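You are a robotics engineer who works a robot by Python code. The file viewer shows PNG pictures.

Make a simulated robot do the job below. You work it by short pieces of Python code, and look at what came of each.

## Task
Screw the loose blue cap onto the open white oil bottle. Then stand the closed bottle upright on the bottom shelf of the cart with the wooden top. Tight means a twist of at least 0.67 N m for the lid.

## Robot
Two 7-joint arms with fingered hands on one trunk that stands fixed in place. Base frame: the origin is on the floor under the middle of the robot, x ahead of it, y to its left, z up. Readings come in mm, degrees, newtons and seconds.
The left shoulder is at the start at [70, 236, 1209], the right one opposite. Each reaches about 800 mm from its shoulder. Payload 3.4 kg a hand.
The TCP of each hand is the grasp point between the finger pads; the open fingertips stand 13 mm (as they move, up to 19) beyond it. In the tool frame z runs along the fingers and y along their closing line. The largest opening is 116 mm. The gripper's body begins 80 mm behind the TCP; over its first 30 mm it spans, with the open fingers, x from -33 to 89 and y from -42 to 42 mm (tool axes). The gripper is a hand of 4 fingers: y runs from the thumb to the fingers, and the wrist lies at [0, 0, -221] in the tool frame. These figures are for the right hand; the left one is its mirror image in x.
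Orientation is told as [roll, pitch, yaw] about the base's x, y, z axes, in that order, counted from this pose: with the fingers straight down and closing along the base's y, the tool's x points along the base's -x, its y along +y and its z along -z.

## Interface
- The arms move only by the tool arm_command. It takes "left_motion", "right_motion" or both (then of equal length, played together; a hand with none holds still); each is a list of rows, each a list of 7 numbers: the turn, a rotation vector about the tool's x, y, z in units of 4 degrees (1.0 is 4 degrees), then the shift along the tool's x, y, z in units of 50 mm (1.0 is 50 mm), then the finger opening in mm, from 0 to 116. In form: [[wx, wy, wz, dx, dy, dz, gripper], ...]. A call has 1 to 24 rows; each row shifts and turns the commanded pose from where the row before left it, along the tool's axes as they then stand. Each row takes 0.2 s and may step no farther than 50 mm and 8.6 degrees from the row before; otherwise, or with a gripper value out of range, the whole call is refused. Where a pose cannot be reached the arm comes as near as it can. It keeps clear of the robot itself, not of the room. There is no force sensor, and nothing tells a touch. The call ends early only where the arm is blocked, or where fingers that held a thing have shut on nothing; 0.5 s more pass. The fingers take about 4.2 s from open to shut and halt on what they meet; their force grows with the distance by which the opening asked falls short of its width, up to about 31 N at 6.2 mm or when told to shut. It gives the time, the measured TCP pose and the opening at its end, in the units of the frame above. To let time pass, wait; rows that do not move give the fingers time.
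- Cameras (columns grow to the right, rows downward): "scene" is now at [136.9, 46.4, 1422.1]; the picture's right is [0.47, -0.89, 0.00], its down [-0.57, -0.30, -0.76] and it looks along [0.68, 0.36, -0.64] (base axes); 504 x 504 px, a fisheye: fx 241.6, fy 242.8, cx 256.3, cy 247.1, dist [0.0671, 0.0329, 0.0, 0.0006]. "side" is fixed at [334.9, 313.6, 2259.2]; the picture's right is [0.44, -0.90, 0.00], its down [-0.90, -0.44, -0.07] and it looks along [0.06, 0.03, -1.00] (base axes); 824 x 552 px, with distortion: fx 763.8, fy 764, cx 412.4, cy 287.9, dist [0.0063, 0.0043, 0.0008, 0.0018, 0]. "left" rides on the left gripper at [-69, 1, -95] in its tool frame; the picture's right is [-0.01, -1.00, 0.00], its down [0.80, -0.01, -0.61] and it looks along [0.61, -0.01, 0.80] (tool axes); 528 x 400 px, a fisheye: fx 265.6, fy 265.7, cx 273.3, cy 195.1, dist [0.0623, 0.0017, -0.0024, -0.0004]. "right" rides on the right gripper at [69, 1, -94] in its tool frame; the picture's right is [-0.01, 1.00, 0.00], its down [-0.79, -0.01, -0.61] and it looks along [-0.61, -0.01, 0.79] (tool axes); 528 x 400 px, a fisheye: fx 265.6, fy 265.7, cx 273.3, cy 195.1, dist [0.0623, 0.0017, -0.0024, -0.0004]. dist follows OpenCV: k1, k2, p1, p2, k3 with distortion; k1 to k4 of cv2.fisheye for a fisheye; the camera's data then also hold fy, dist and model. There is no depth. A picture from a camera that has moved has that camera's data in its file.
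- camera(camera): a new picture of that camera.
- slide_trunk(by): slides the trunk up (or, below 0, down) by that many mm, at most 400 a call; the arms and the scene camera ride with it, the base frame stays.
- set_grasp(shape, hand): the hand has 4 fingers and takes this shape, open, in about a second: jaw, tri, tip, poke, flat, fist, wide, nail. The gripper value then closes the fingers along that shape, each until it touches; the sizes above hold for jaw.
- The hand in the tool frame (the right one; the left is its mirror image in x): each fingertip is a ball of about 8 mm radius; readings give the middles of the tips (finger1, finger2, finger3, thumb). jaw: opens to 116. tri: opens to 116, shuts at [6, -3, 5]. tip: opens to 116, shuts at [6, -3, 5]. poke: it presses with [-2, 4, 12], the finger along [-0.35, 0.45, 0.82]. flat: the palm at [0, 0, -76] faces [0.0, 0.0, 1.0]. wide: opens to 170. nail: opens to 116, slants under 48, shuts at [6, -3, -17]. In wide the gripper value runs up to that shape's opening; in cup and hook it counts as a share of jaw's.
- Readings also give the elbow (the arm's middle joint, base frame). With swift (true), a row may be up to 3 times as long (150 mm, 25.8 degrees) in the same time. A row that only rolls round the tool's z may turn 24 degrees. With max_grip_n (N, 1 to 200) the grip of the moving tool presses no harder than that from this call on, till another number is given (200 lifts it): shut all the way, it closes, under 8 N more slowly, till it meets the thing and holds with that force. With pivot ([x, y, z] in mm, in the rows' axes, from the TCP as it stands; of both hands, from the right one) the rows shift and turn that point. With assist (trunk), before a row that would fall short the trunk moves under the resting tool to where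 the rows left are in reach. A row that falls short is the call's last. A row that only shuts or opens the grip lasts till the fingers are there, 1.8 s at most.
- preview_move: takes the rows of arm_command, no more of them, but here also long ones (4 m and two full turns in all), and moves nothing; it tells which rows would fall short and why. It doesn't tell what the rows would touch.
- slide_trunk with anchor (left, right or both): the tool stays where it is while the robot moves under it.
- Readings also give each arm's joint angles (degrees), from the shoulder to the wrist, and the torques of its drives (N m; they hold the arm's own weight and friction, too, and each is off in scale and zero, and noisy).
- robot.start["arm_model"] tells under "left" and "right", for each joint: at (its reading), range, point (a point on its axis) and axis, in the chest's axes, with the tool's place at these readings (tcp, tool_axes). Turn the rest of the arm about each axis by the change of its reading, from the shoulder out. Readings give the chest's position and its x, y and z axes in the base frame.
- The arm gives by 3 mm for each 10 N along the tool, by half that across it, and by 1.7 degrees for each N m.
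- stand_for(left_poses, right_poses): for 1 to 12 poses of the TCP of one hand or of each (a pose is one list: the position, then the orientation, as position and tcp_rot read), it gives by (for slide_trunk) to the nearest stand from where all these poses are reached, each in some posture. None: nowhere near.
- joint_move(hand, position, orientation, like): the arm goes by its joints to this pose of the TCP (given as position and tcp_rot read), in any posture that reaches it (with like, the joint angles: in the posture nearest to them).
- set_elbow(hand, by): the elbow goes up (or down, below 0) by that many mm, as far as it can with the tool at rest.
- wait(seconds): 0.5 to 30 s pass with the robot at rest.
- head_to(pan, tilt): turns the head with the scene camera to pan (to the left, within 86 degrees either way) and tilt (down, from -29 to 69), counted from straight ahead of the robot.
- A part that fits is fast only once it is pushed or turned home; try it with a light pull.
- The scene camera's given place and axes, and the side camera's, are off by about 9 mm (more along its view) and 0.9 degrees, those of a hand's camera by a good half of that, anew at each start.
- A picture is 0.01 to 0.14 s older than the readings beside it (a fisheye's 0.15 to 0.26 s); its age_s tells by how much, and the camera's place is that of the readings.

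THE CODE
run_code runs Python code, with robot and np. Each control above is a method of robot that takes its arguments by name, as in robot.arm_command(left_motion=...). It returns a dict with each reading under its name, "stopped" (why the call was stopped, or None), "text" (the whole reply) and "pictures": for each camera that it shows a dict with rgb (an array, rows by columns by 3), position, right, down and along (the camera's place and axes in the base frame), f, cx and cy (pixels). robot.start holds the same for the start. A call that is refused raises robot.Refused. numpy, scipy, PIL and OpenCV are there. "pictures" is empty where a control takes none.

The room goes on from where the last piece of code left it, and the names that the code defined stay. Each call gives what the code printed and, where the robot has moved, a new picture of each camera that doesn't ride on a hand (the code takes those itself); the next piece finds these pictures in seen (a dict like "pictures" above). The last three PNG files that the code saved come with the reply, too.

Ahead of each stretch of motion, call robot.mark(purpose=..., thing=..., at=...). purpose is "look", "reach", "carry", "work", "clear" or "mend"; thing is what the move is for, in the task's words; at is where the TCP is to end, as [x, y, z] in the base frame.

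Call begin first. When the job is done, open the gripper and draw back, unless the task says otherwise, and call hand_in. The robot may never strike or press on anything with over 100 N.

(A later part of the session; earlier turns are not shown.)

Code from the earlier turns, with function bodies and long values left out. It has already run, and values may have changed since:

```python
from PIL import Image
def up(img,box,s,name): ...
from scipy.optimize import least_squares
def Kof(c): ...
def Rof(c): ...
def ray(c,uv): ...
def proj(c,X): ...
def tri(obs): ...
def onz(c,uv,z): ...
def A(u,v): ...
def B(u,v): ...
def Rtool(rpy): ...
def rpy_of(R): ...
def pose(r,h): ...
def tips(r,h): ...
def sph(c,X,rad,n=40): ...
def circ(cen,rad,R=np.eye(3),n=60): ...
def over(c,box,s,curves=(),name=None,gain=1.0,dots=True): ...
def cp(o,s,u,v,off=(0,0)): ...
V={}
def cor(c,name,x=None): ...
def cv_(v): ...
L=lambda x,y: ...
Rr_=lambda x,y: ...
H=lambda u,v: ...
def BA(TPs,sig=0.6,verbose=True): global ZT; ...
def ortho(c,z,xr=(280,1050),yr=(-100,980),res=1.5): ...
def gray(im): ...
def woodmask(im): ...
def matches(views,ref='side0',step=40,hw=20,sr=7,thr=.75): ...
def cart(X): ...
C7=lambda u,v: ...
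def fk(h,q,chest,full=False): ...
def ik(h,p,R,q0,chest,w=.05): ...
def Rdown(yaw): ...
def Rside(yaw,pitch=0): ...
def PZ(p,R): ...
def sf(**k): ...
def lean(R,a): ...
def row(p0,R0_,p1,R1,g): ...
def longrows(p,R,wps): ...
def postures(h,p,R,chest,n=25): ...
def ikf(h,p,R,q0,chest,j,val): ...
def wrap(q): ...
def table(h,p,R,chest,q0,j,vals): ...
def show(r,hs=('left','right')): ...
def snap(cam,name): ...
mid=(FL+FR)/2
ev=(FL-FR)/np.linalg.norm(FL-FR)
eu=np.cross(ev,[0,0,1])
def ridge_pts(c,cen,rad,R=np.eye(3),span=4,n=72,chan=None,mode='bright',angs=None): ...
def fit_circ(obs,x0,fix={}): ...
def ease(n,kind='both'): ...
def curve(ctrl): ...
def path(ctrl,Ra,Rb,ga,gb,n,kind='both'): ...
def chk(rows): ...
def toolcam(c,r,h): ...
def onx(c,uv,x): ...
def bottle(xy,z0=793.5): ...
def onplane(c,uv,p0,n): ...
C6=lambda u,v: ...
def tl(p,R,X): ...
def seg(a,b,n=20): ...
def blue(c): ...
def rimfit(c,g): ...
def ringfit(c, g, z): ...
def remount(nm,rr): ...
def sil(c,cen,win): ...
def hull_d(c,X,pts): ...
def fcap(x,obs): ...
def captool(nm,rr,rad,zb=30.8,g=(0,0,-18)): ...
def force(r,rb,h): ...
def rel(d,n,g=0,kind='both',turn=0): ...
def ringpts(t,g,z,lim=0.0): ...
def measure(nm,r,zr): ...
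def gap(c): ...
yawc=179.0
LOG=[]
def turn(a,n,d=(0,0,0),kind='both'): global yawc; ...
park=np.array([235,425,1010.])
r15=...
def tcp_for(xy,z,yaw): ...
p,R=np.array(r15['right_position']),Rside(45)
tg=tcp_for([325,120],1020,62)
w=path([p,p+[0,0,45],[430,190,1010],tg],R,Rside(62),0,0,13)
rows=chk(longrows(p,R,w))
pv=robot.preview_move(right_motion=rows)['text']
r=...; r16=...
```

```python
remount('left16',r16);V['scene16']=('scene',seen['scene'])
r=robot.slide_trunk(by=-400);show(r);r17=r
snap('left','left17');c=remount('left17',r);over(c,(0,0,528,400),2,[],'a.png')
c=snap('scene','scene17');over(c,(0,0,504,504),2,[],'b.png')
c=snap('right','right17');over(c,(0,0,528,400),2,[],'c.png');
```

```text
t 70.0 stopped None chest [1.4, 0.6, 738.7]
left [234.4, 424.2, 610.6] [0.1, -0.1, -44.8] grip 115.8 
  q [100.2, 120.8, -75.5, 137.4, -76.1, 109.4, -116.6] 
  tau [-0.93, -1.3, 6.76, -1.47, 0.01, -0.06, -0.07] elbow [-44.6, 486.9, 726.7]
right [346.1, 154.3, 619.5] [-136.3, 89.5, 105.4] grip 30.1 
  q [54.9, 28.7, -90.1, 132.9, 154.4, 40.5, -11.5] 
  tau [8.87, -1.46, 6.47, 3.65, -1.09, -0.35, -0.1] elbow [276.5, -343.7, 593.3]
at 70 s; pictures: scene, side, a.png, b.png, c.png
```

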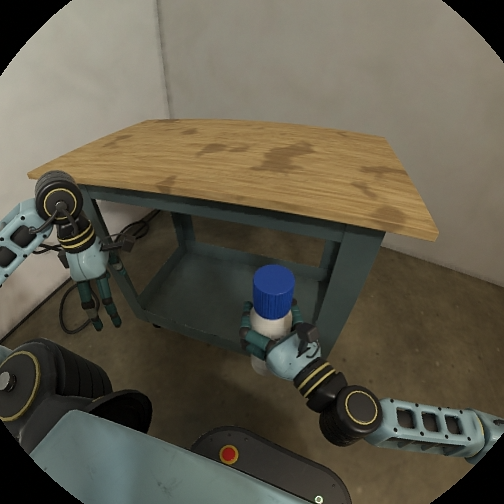

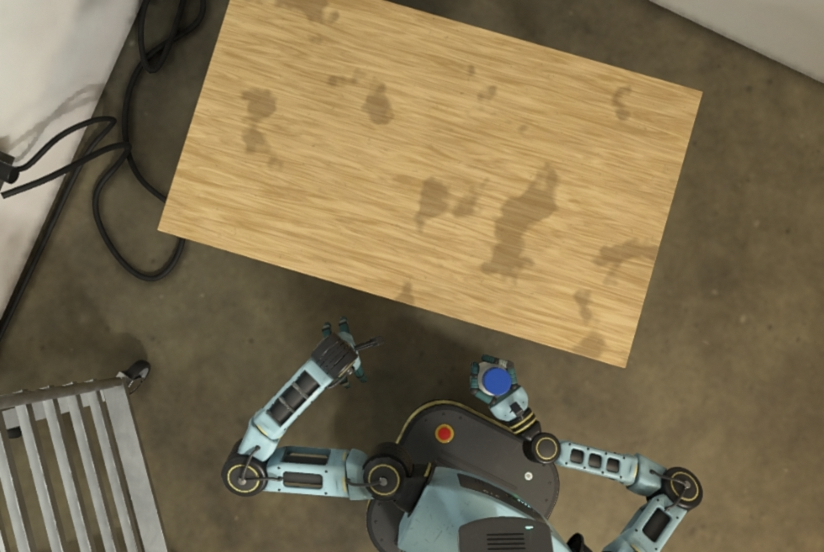

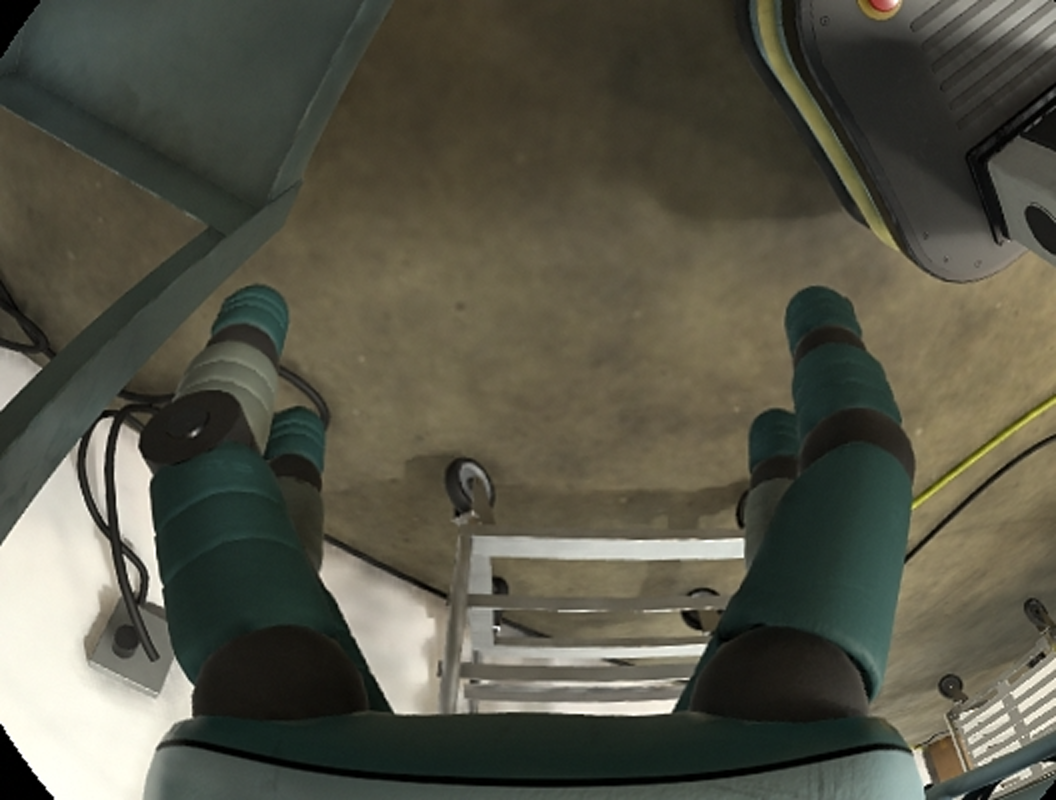

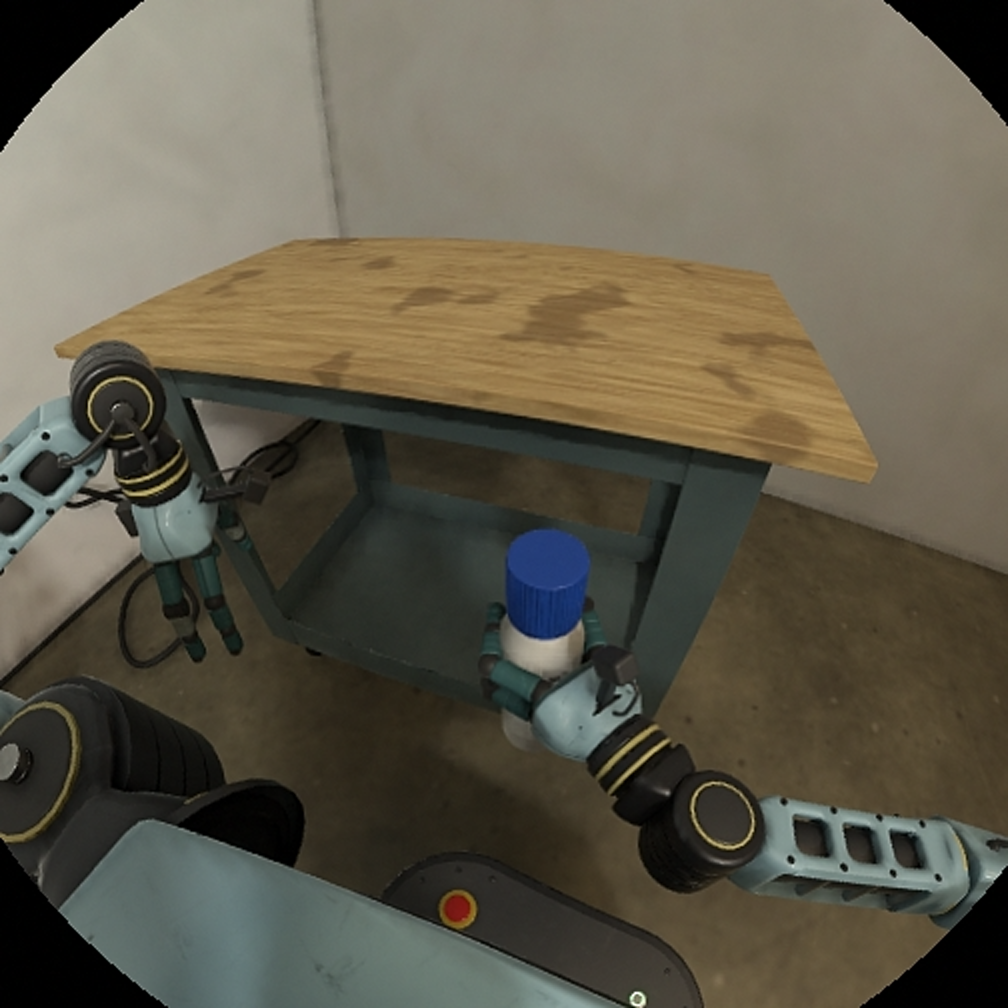

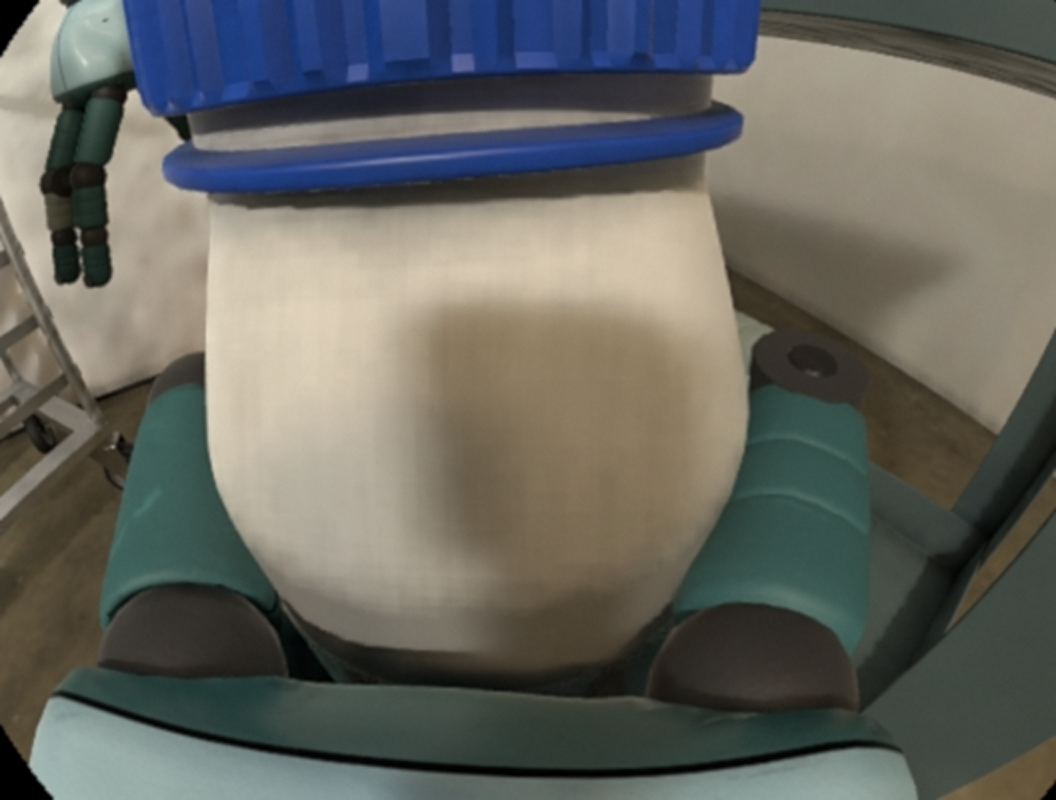

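```python
s17,l17=cv_('scene17'),cv_('left17')
def C2B(u,v,z): return mid+u*eu+v*ev+[0,0,z-mid[2]]
def traym(zl,zf,uf,vl,ub=500): return [seg(C2B(uf,-340,zl),C2B(uf,vl,zl),30),seg(C2B(uf,vl,zl),C2B(ub,vl,zl),20),seg(C2B(uf,vl,zf),C2B(ub,vl,zf),20),seg(C2B(uf,-340,zl),C2B(uf,-340,700),20)]
tm=traym(220,138,52,338)
over(s17,(125,205,345,370),6,tm,'a.png',gain=2.5);over(l17,(0,0,210,140),6,tm,'b.png',gain=2.2);
```

```text
at 70 s; pictures: a.png, b.png
```

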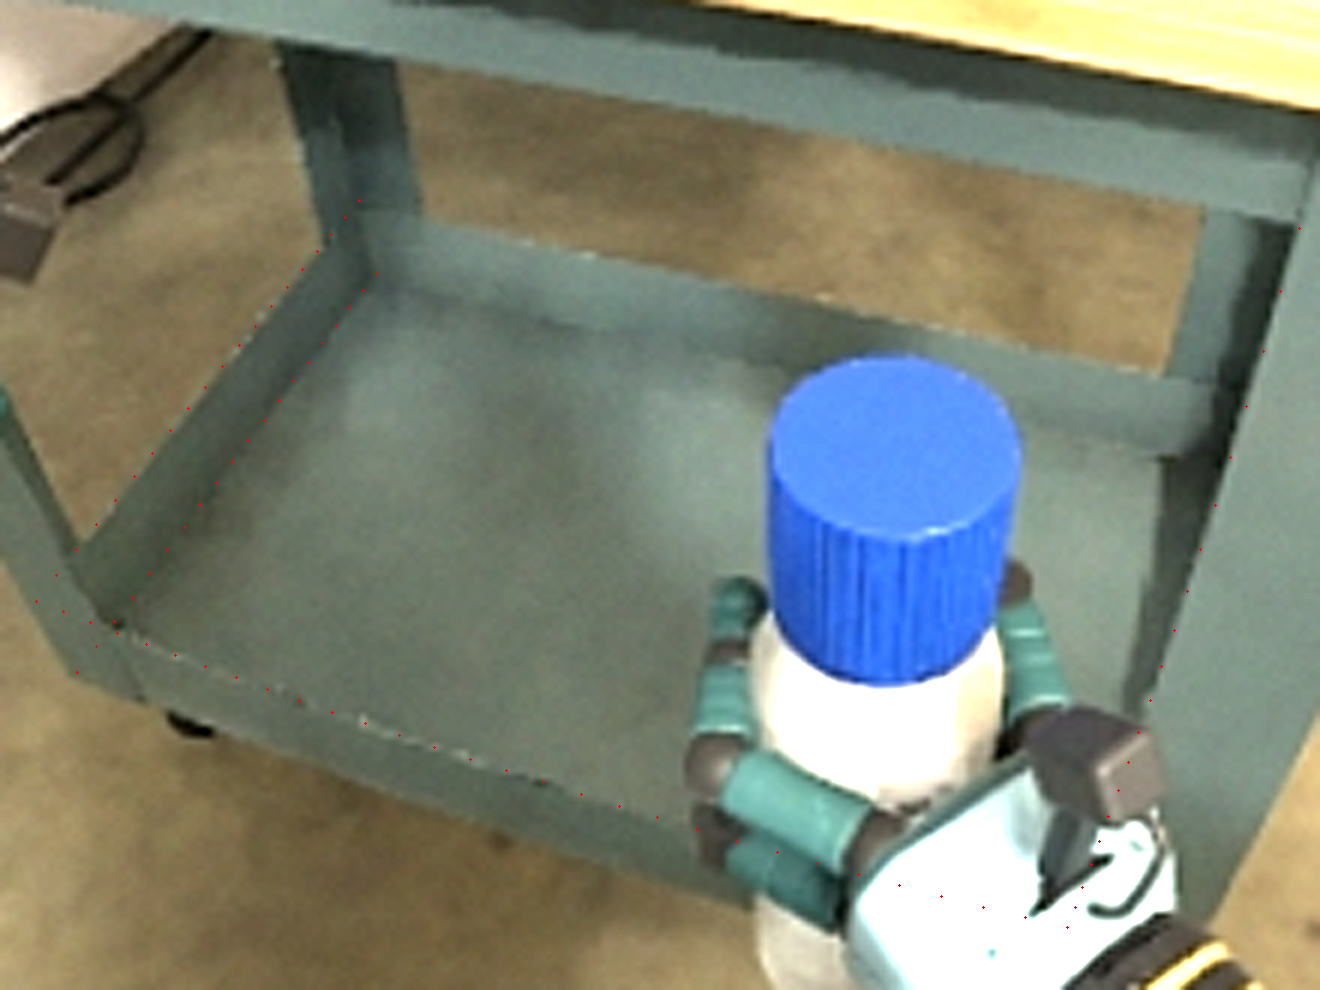

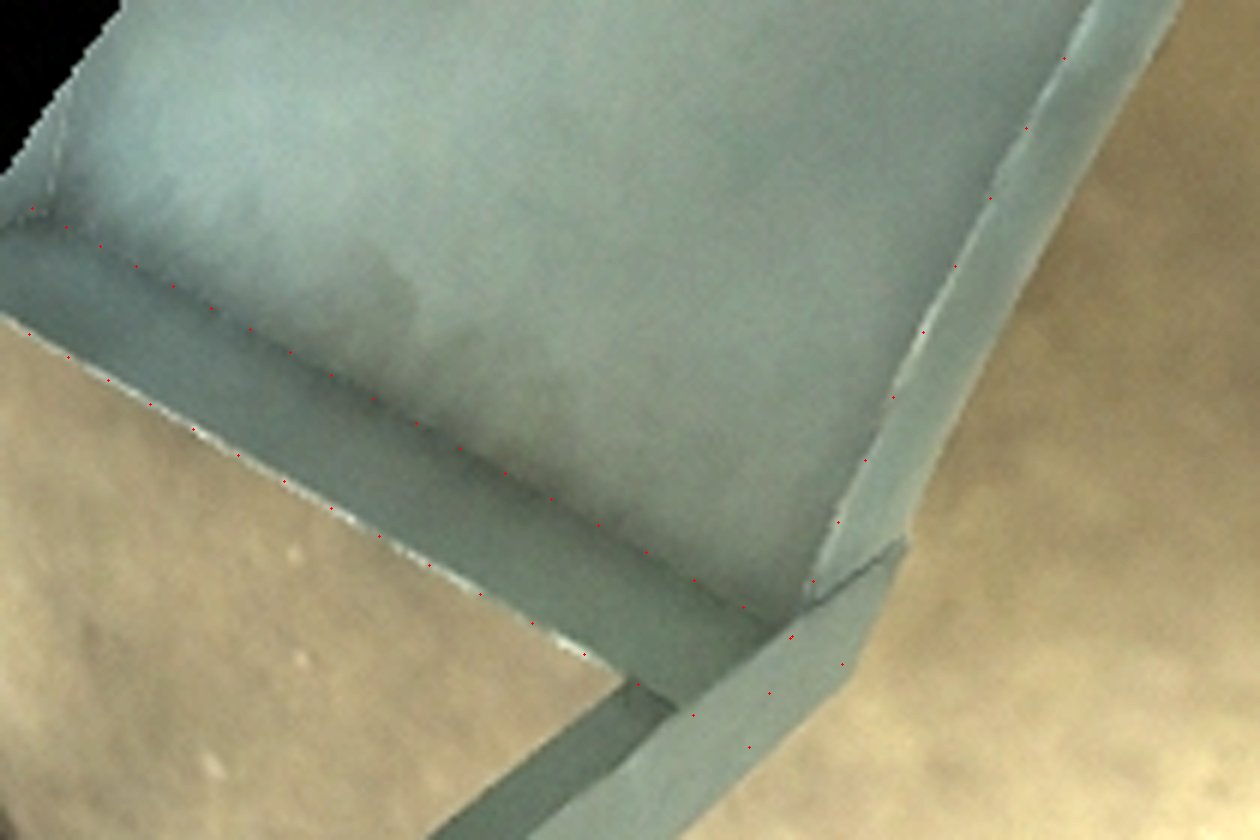

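```python
r=robot.slide_trunk(by=-230);show(r);r18=r
snap('left','left18');l18=remount('left18',r);s18=snap('scene','scene18')
def held(r):
    p,R=pose(r,'right');Rb=np.c_[R[:,1],R[:,2],R[:,0]]
    return [circ(p+R@[h-137.3,0,-40.5],rad,Rb,30) for h,rad in((0,30),(35,34.5),(253,26.5))]
over(s18,(105,130,355,400),5,tm+held(r),'a.png',gain=2.2);over(l18,(0,0,264,200),5,tm,'b.png',gain=2);
```

```text
t 73.4 stopped None chest [1.4, 0.9, 509.1]
left [233.0, 425.0, 379.0] [0.1, -0.2, -44.8] grip 115.8 
  q [100.2, 120.9, -75.7, 137.3, -76.4, 109.2, -116.7] 
  tau [-0.89, -0.77, 6.85, -1.18, 0.02, -0.02, -0.1] elbow [-43.9, 484.6, 495.7]
right [343.8, 153.0, 391.4] [-136.2, 89.5, 105.8] grip 30.1 
  q [54.6, 28.8, -90.1, 132.9, 154.3, 40.4, -11.6] 
  tau [9.19, -0.9, 6.38, 3.72, -1.07, -0.39, -0.11] elbow [280.1, -343.7, 364.2]
at 73 s; pictures: scene, side, a.png, b.png
```

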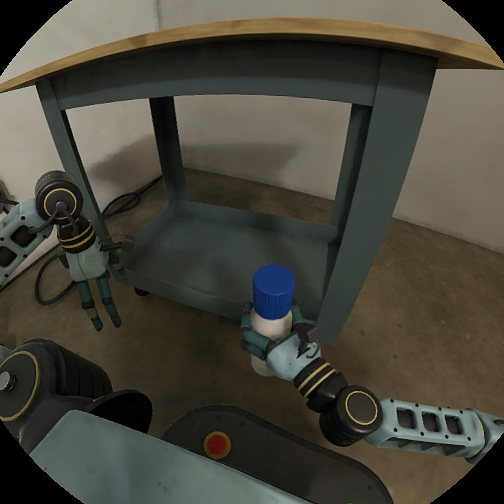

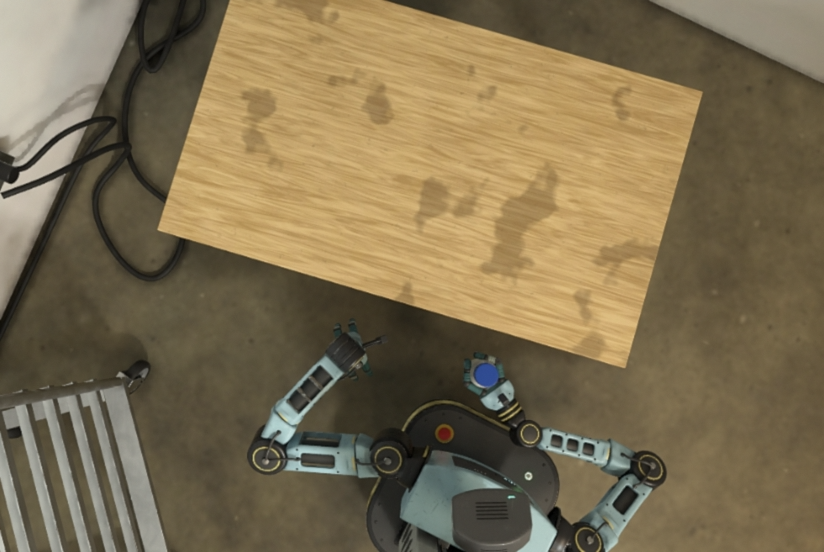

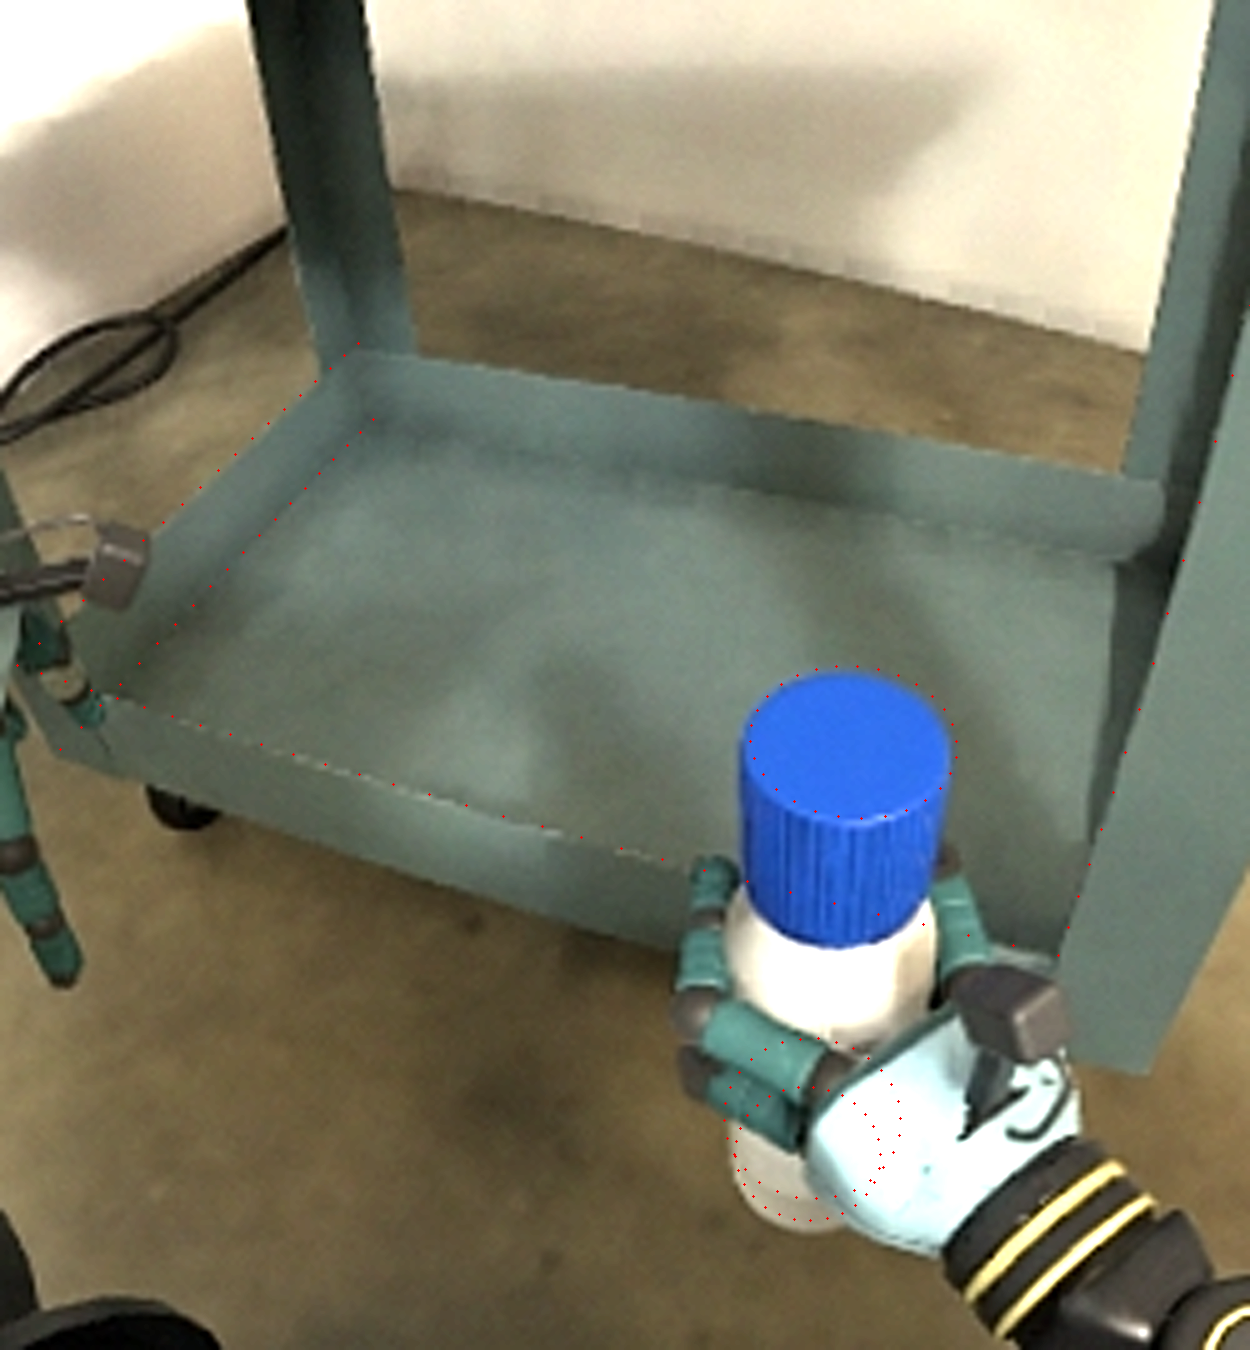

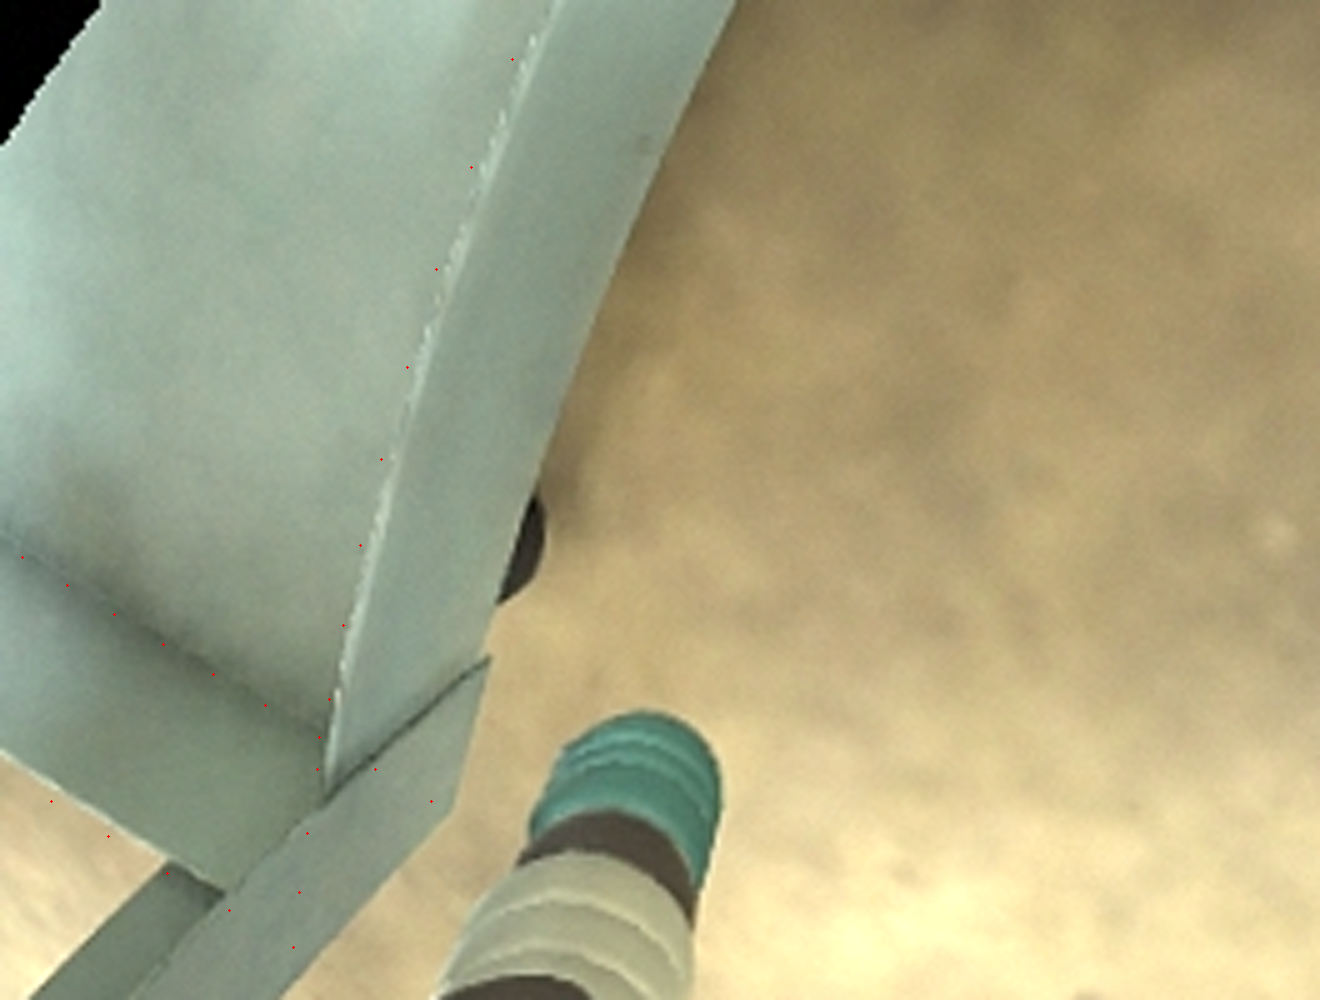

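```python
def pk(c,o,s_,pts): return [(c,cp(o,s_,*u)) for u in pts]
lines={'front lip':(0,pk(l17,(0,0),6,[(1088,10),(925,330),(810,595)])+pk(l18,(0,0),5,[(555,3),(428,345),(330,785)])+pk(s18,(105,130),5,[(115,700),(400,790),(690,867)])+pk(s17,(125,205),6,[(175,655),(470,757)])+[(cv_('scene0'),C7(515,518)),(cv_('scene0'),C7(1172,731))]),
'side top':(1,pk(l17,(0,0),6,[(10,320),(345,515),(620,675)])+pk(l18,(0,0),5,[(5,757),(165,858)])+[(cv_('right2'),C6(300,222)),(cv_('scene0'),C7(400,268))]),
'floor':(1,pk(l17,(0,0),6,[(80,235),(420,428),(760,622)])+pk(l18,(0,0),5,[(10,535),(160,632),(320,733)])),
'front bottom':(0,pk(l17,(0,0),6,[(1180,5),(1010,320),(912,520)])+pk(l18,(0,0),5,[(733,5),(590,335),(497,610)])+pk(s18,(105,130),5,[(250,820),(500,905)]))}
res={}
for k,(j,ob) in lines.items():
    sx=least_squares(lambda x:[cart(onz(c,uv,x[0]))[j]-x[1] for c,uv in ob],[200,100]);res[k]=sx.x;print(k,sx.x,sx.fun)
print('floor on side plane',[cart(onplane(c,uv,C2B(0,res['side top'][1]-1,0),ev))[2] for c,uv in lines['floor'][1]])
print('bottom on front plane',[cart(onplane(c,uv,C2B(res['front lip'][1]-1,0,0),eu))[2] for c,uv in lines['front bottom'][1]])
BT=C2B(135,-175,0)[:2];YS=40
p,R=np.array([344.5,153.8,390.5]),Rside(62);tg=tcp_for(BT,284,YS)
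w=path([p,np.r_[tg[:2],393]-[60,15,0],np.r_[tg[:2],388],tg],R,Rside(YS),0,0,18)
for a,b,_ in w: print(cart(a+b@[-137.3,0,-40.5]),'wrist',cart(a+b@[0,0,-221]))
rows=chk(longrows(p,R,w));print(robot.preview_move(right_motion=rows+[[0,0,0,-.4,0,0,0]])['text'],tg)
```

```text
front lip [211.94  54.84] [ 0.27 -0.67 -1.27 -2.66 -2.02 -3.32  1.    0.09  2.51  0.87  2.04  2.92  0.24]
side top [211.41 343.84] [-1.08 -0.61  0.52 -0.5  -0.39  2.52 -0.47]
floor [125.24 346.57] [-0.98  0.16  0.89 -1.95 -0.27  2.15]
front bottom [131.08  50.91] [ 1.18 -0.05  0.44 -0.64 -1.09 -1.19  2.2  -0.84]
floor on side plane [np.float64(129.9362227725884), np.float64(131.8621849033982), np.float64(133.07281813777558), np.float64(127.0889437483728), np.float64(128.80464522586942), np.float64(131.25505987945746)]
bottom on front plane [np.float64(124.03523376887608), np.float64(118.94094425210005), np.float64(120.96913190045268), np.float64(122.42333896647517), np.float64(121.29829279419994), np.float64(121.06072037087336), np.float64(129.8481757544813), np.float64(124.71400407821613)]
[ -94.15 -249.34  253.23] wrist [-205.74 -391.21  390.53]
[ -87.19 -246.75  253.33] wrist [-200.   -387.65  390.63]
[ -75.82 -242.52  253.49] wrist [-190.61 -381.81  390.79]
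[ -60.36 -236.8   253.69] wrist [-177.81 -373.87  390.99]
[ -41.28 -229.8   253.91] wrist [-161.94 -364.04  391.21]
[ -19.13 -221.74  254.13] wrist [-143.42 -352.63  391.43]
[   5.45 -212.95  254.33] wrist [-122.76 -340.01  391.63]
[  31.74 -203.77  254.44] wrist [-100.5  -326.62  391.74]
[  59.   -194.66  254.41] wrist [ -77.26 -313.03  391.71]
[  86.5  -186.28  254.07] wrist [ -53.63 -300.05  391.37]
[ 113.43 -180.97  251.4 ] wrist [ -30.31 -290.15  388.7 ]
[ 127.83 -178.92  230.24] wrist [ -19.16 -283.69  367.54]
[ 132.73 -177.62  206.82] wrist [ -17.07 -278.32  344.12]
[ 134.56 -176.65  186.15] wrist [ -17.58 -273.78  323.45]
[ 135.12 -175.92  169.31] wrist [ -18.85 -270.11  306.61]
[ 135.16 -175.41  156.88] wrist [ -20.13 -267.41  294.18]
[ 135.05 -175.1   149.26] wrist [ -21.03 -265.76  286.56]
[ 135.  -175.   146.7] wrist [ -21.35 -265.2   284.  ]
rows 18 max step 29.3 max turn 1.9
every row is in reach
right fingertips at the last pose, as now bent (base frame): [[581.0, 248.0, 282.0], [581.0, 249.0, 244.0], [563.0, 270.0, 244.0], [563.0, 270.0, 282.0]] [571.39 258.41 284.  ]
at 73 s; pictures: scene, side
```

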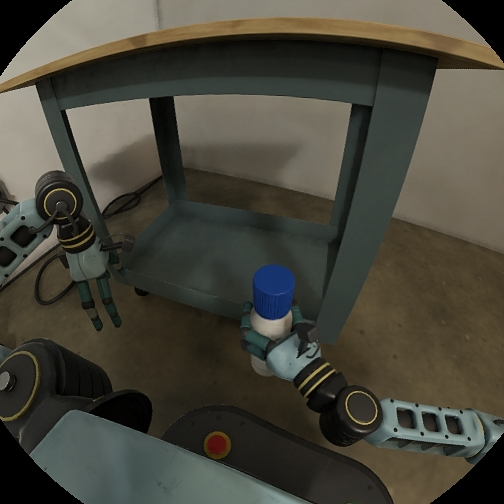

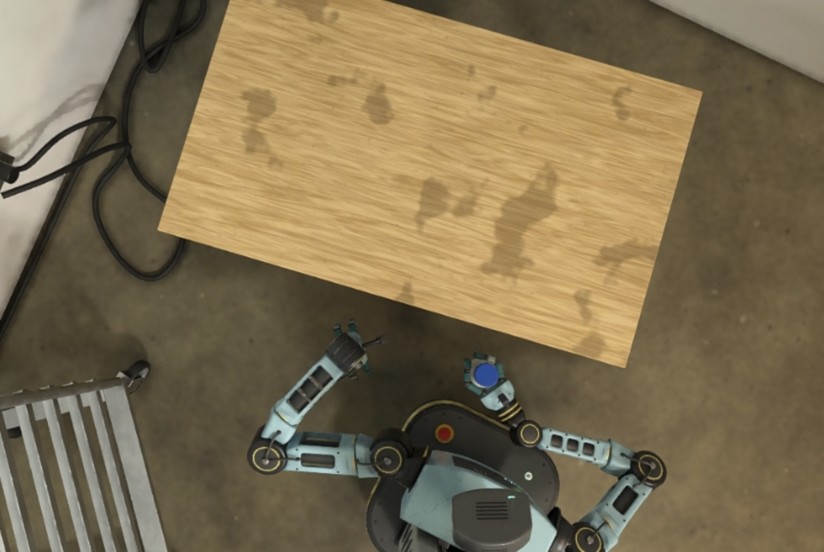

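```python
tg=tcp_for(BT,278,YS)
w=path([p,np.r_[tg[:2],391]-[60,15,0],np.r_[tg[:2],385],tg],R,Rside(YS),0,0,18)
robot.mark(purpose='carry',thing='closed oil bottle',at=[571,258,269])
r=robot.arm_command(right_motion=chk(longrows(p,R,w)));show(r,['right']);r19=r;print(pose(r,'right')[1])
c=snap('right','right19');print(gap(c));over(c,(0,0,528,400),2,[],'b.png',gain=1.3)
c=snap('scene','scene19');over(c,(190,180,350,370),6,traym(213,131,54,344)+held(r),'a.png',gain=1.8);
```

```text
rows 18 max step 29.6 max turn 1.9
t 78.3 stopped None chest [1.4, 1.8, 508.0]
right [573.5, 259.1, 277.1] [-90.7, 89.7, 129.5] grip 30.2 
  q [47.0, -12.5, -77.0, 55.9, 119.2, 27.0, 15.8] 
  tau [13.28, -6.88, 4.36, 4.75, -0.79, 0.44, -0.1] elbow [264.5, -149.2, 336.8]
[[ 0.    0.65  0.76]
 [-0.   -0.76  0.65]
 [ 1.   -0.01  0.  ]]
[40.6, 67.7, 90.7]
at 78 s; pictures: scene, side, b.png, a.png
```

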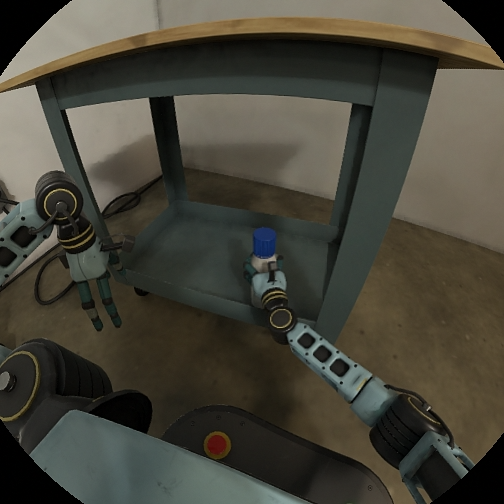

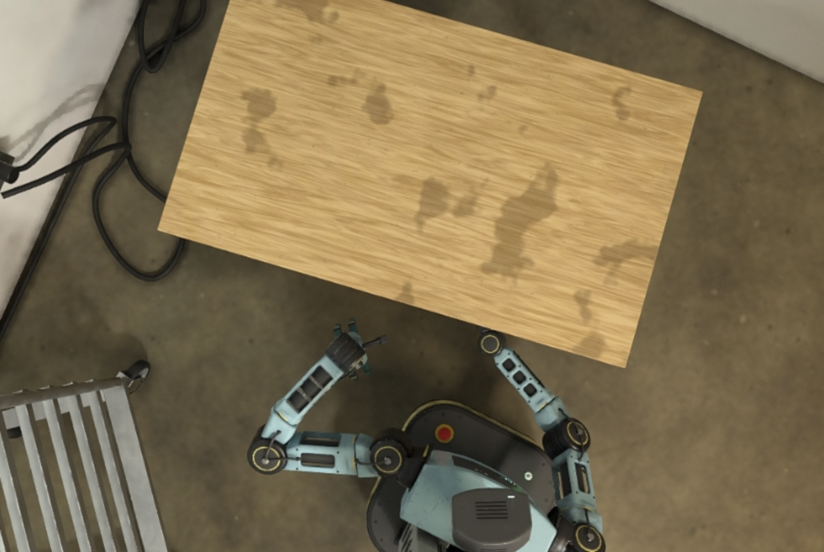

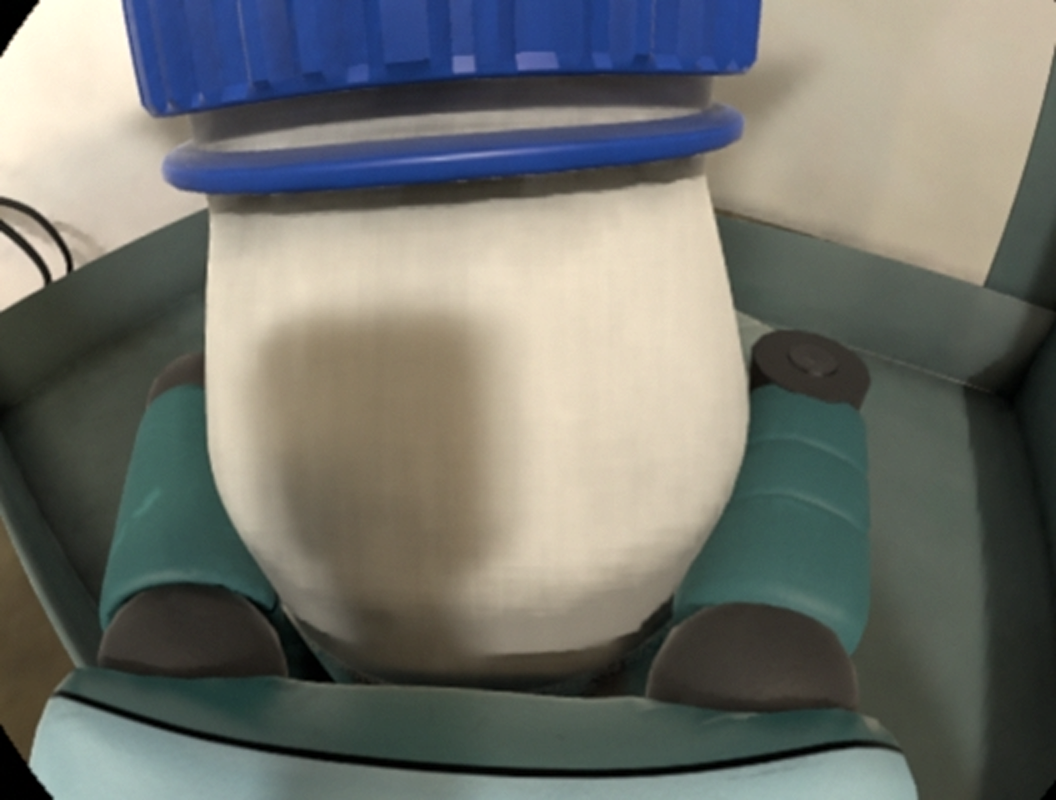

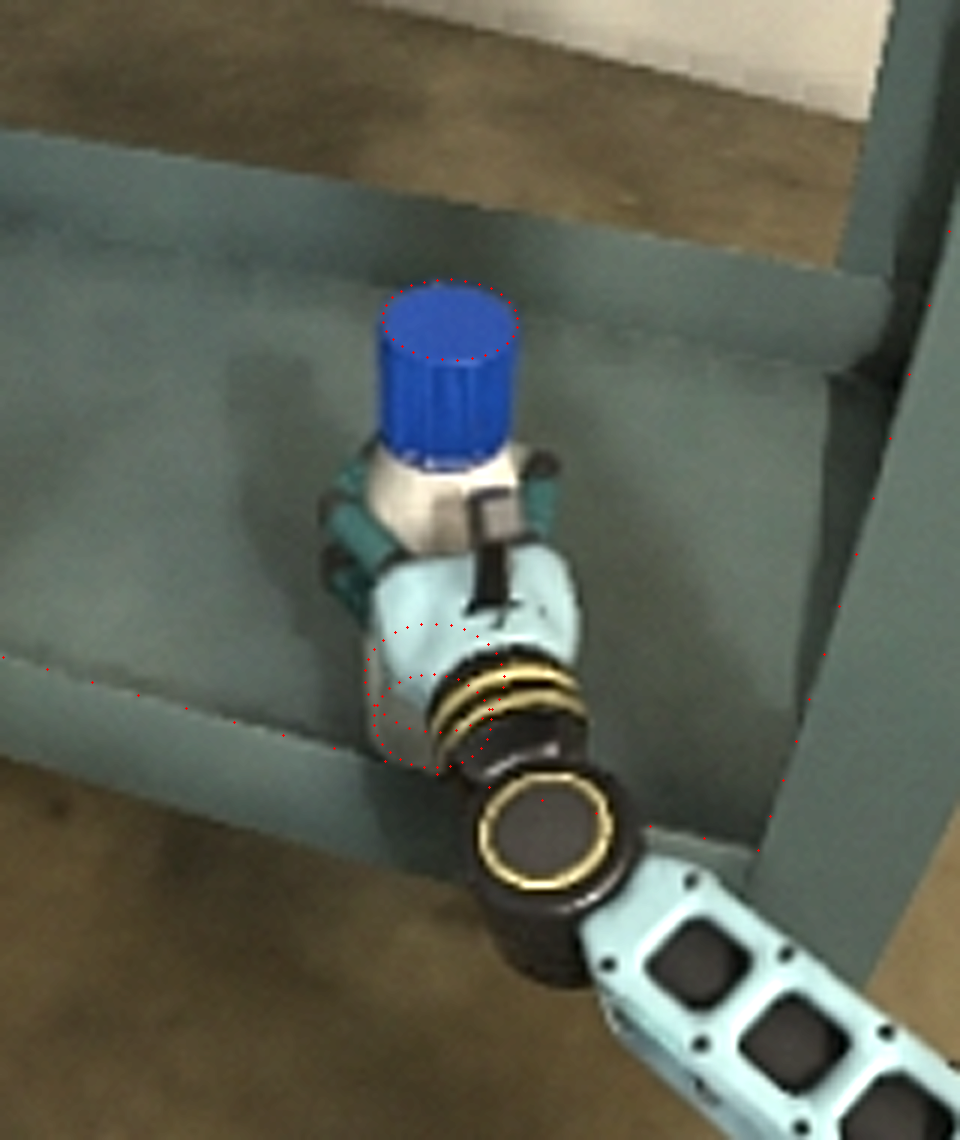

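```python
for d in (7,3.5,3,3,3):
    r=robot.arm_command(right_motion=rel([-d,0,0],2 if d>4 else 1));F=force(r,r19,'right');print(r['right_position'],r['right_tcp_rot'],F,r['right_joint torques'],r['stopped'])
    if F[2]>4 or r['stopped']: break
r20=r;c=snap('right','right20');print(gap(c))
c=snap('scene','scene20');over(c,(190,180,350,370),6,[],'a.png',gain=1.8);
```

```text
[573.3, 258.4, 271.2] [-92.3, 89.7, 127.8] [2.18 2.39 0.31] [12.51, -6.02, 4.39, 4.73, -0.75, 0.47, -0.12] None
[571.6, 257.9, 267.8] [-95.4, 89.7, 124.8] [0.19 0.34 1.61] [12.36, -6.59, 3.95, 4.26, -0.52, 0.4, -0.14] None
[571.3, 260.7, 266.6] [-24.0, 89.8, -163.8] [ 0.67  0.08 11.71] [7.28, -3.14, 1.4, 0.78, 0.32, -0.48, 0.07] None
[39.5, 66.7, 89.5]
at 80 s; pictures: scene, side, a.png
```

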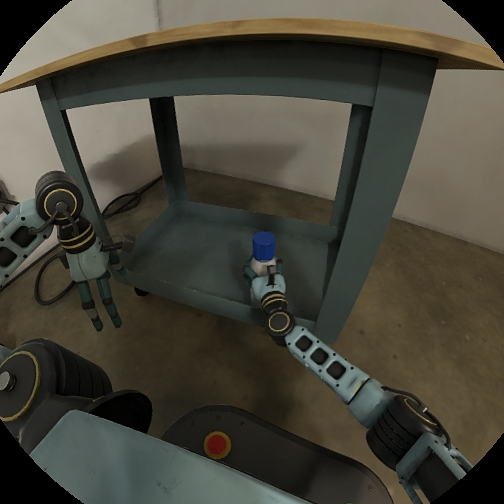

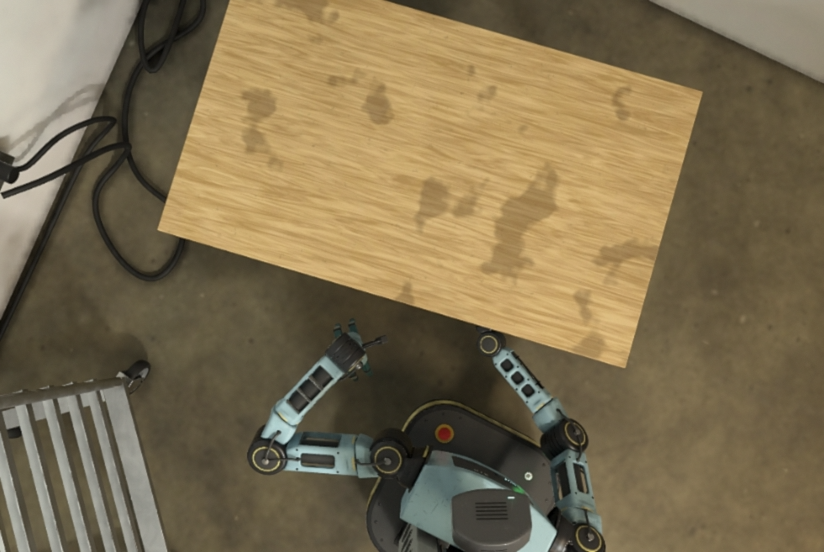

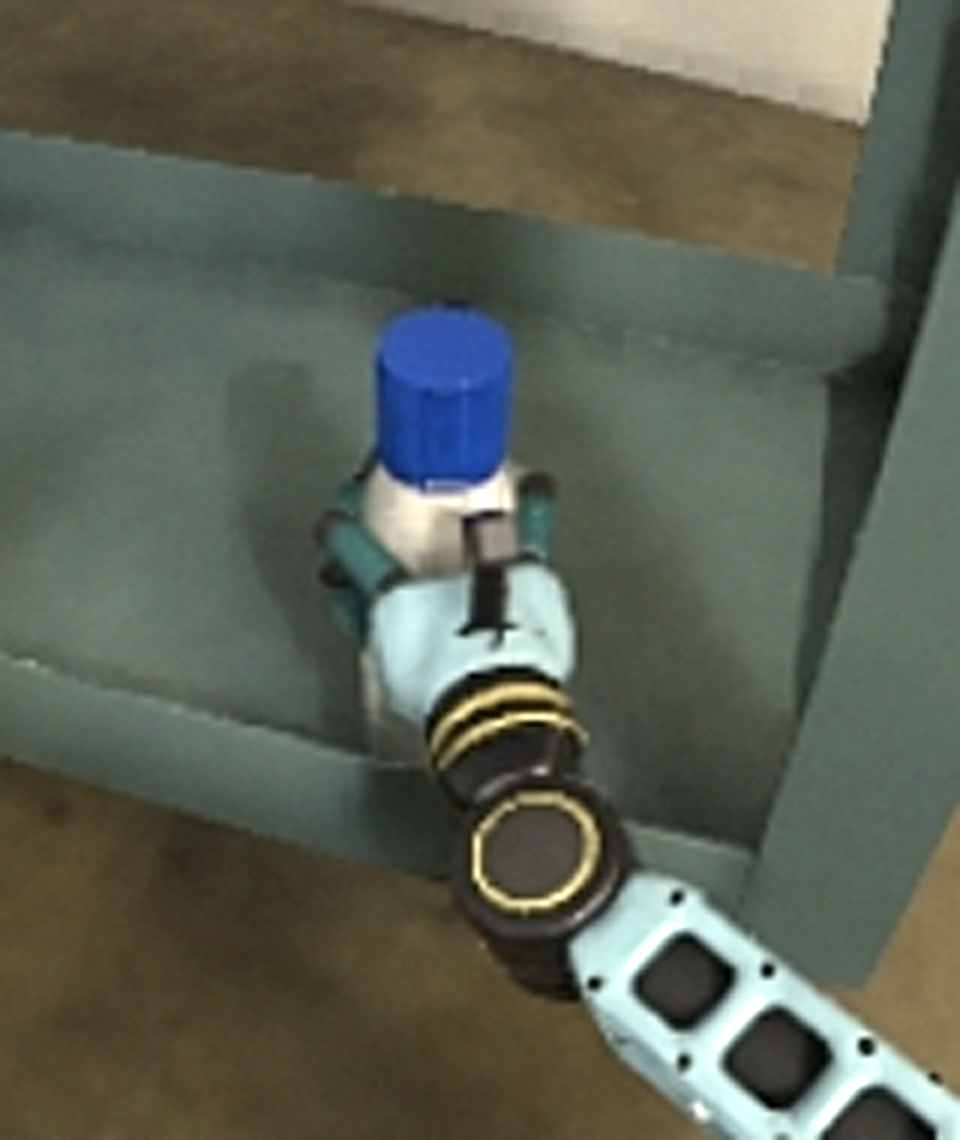

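```python
p,R=np.array([572,259,265.]),Rside(YS);back=C2B(-30,-225,345)
robot.mark(purpose='clear',thing='closed oil bottle',at=[float(a) for a in back])
r=robot.arm_command(right_motion=[[0,0,0,0,0,0,75],[0,0,0,0,0,0,116]]);show(r,['right']);print(r['right_fingertips'])
w=path([p,p-125*R[:,2]+[0,0,15],back],R,Rside(50),116,116,12)
for a,b,_ in w: print(cart(a),'bottle in tool',b.T@(np.r_[BT+[.6,.6],a[2]]-a),'outer finger',cart(a+b@[0,74,5]))
rows=chk(longrows(p,R,w));print(robot.preview_move(right_motion=rows)['text'])
c=snap('right','right21');over(c,(0,0,528,400),2,[],'b.png',gain=1.3)
c=snap('scene','scene21');over(c,(190,180,350,370),6,[],'a.png',gain=1.8);
```

```text
t 82.3 stopped None chest [-0.8, 1.4, 508.6]
right [572.9, 260.6, 262.5] [-44.1, 89.6, 176.2] grip 115.6 
  q [46.1, -13.5, -77.6, 52.7, 114.3, 26.6, 20.8] 
  tau [11.0, -5.3, 3.08, 3.8, -0.32, 0.19, -0.17] elbow [262.6, -142.9, 332.3]
[[19.6, 71.6, 3.2], [-18.7, 66.4, 6.0], [-19.3, -64.5, 5.0], [17.8, -66.4, 4.5]]
[ 167.39 -156.24  265.48] bottle in tool [  0.    -0.12 -36.59] outer finger [ 208.88 -217.72  265.48]
[ 157.4  -161.84  267.06] bottle in tool [  0.    -0.16 -25.14] outer finger [ 199.43 -222.95  267.06]
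[ 141.41 -170.39  270.05] bottle in tool [ 0.    0.53 -7.02] outer finger [ 184.28 -230.92  270.05]
[ 120.4  -180.83  274.91] bottle in tool [ 0.    2.89 16.3 ] outer finger [ 164.35 -240.57  274.91]
[  95.77 -191.86  281.99] bottle in tool [ 0.    7.71 42.84] outer finger [ 140.98 -250.66  281.99]
[  69.29 -202.19  291.38] bottle in tool [ 0.   15.39 70.28] outer finger [ 115.81 -259.96  291.38]
[  42.93 -210.8   302.66] bottle in tool [ 0.   25.63 96.26] outer finger [  90.75 -267.5   302.66]
[  18.66 -217.17  314.85] bottle in tool [  0.    37.37 118.83] outer finger [  67.66 -272.85  314.85]
[  -1.82 -221.29  326.58] bottle in tool [  0.    49.03 136.73] outer finger [  48.18 -276.08  326.58]
[ -17.24 -223.61  336.32] bottle in tool [  0.    58.9  149.43] outer finger [  33.51 -277.7   336.32]
[ -26.78 -224.7   342.75] bottle in tool [  0.    65.47 156.93] outer finger [  24.44 -278.34  342.75]
[ -30. -225.  345.] bottle in tool [  0.    67.78 159.4 ] outer finger [  21.38 -278.49  345.  ]
rows 12 max step 29.9 max turn 1.3
every row is in reach
right fingertips at the last pose, as now bent (base frame): [[443.0, 111.0, 362.0], [440.0, 117.0, 324.0], [340.0, 201.0, 325.0], [338.0, 201.0, 362.0]]
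at 82 s; pictures: scene, side, b.png, a.png
```

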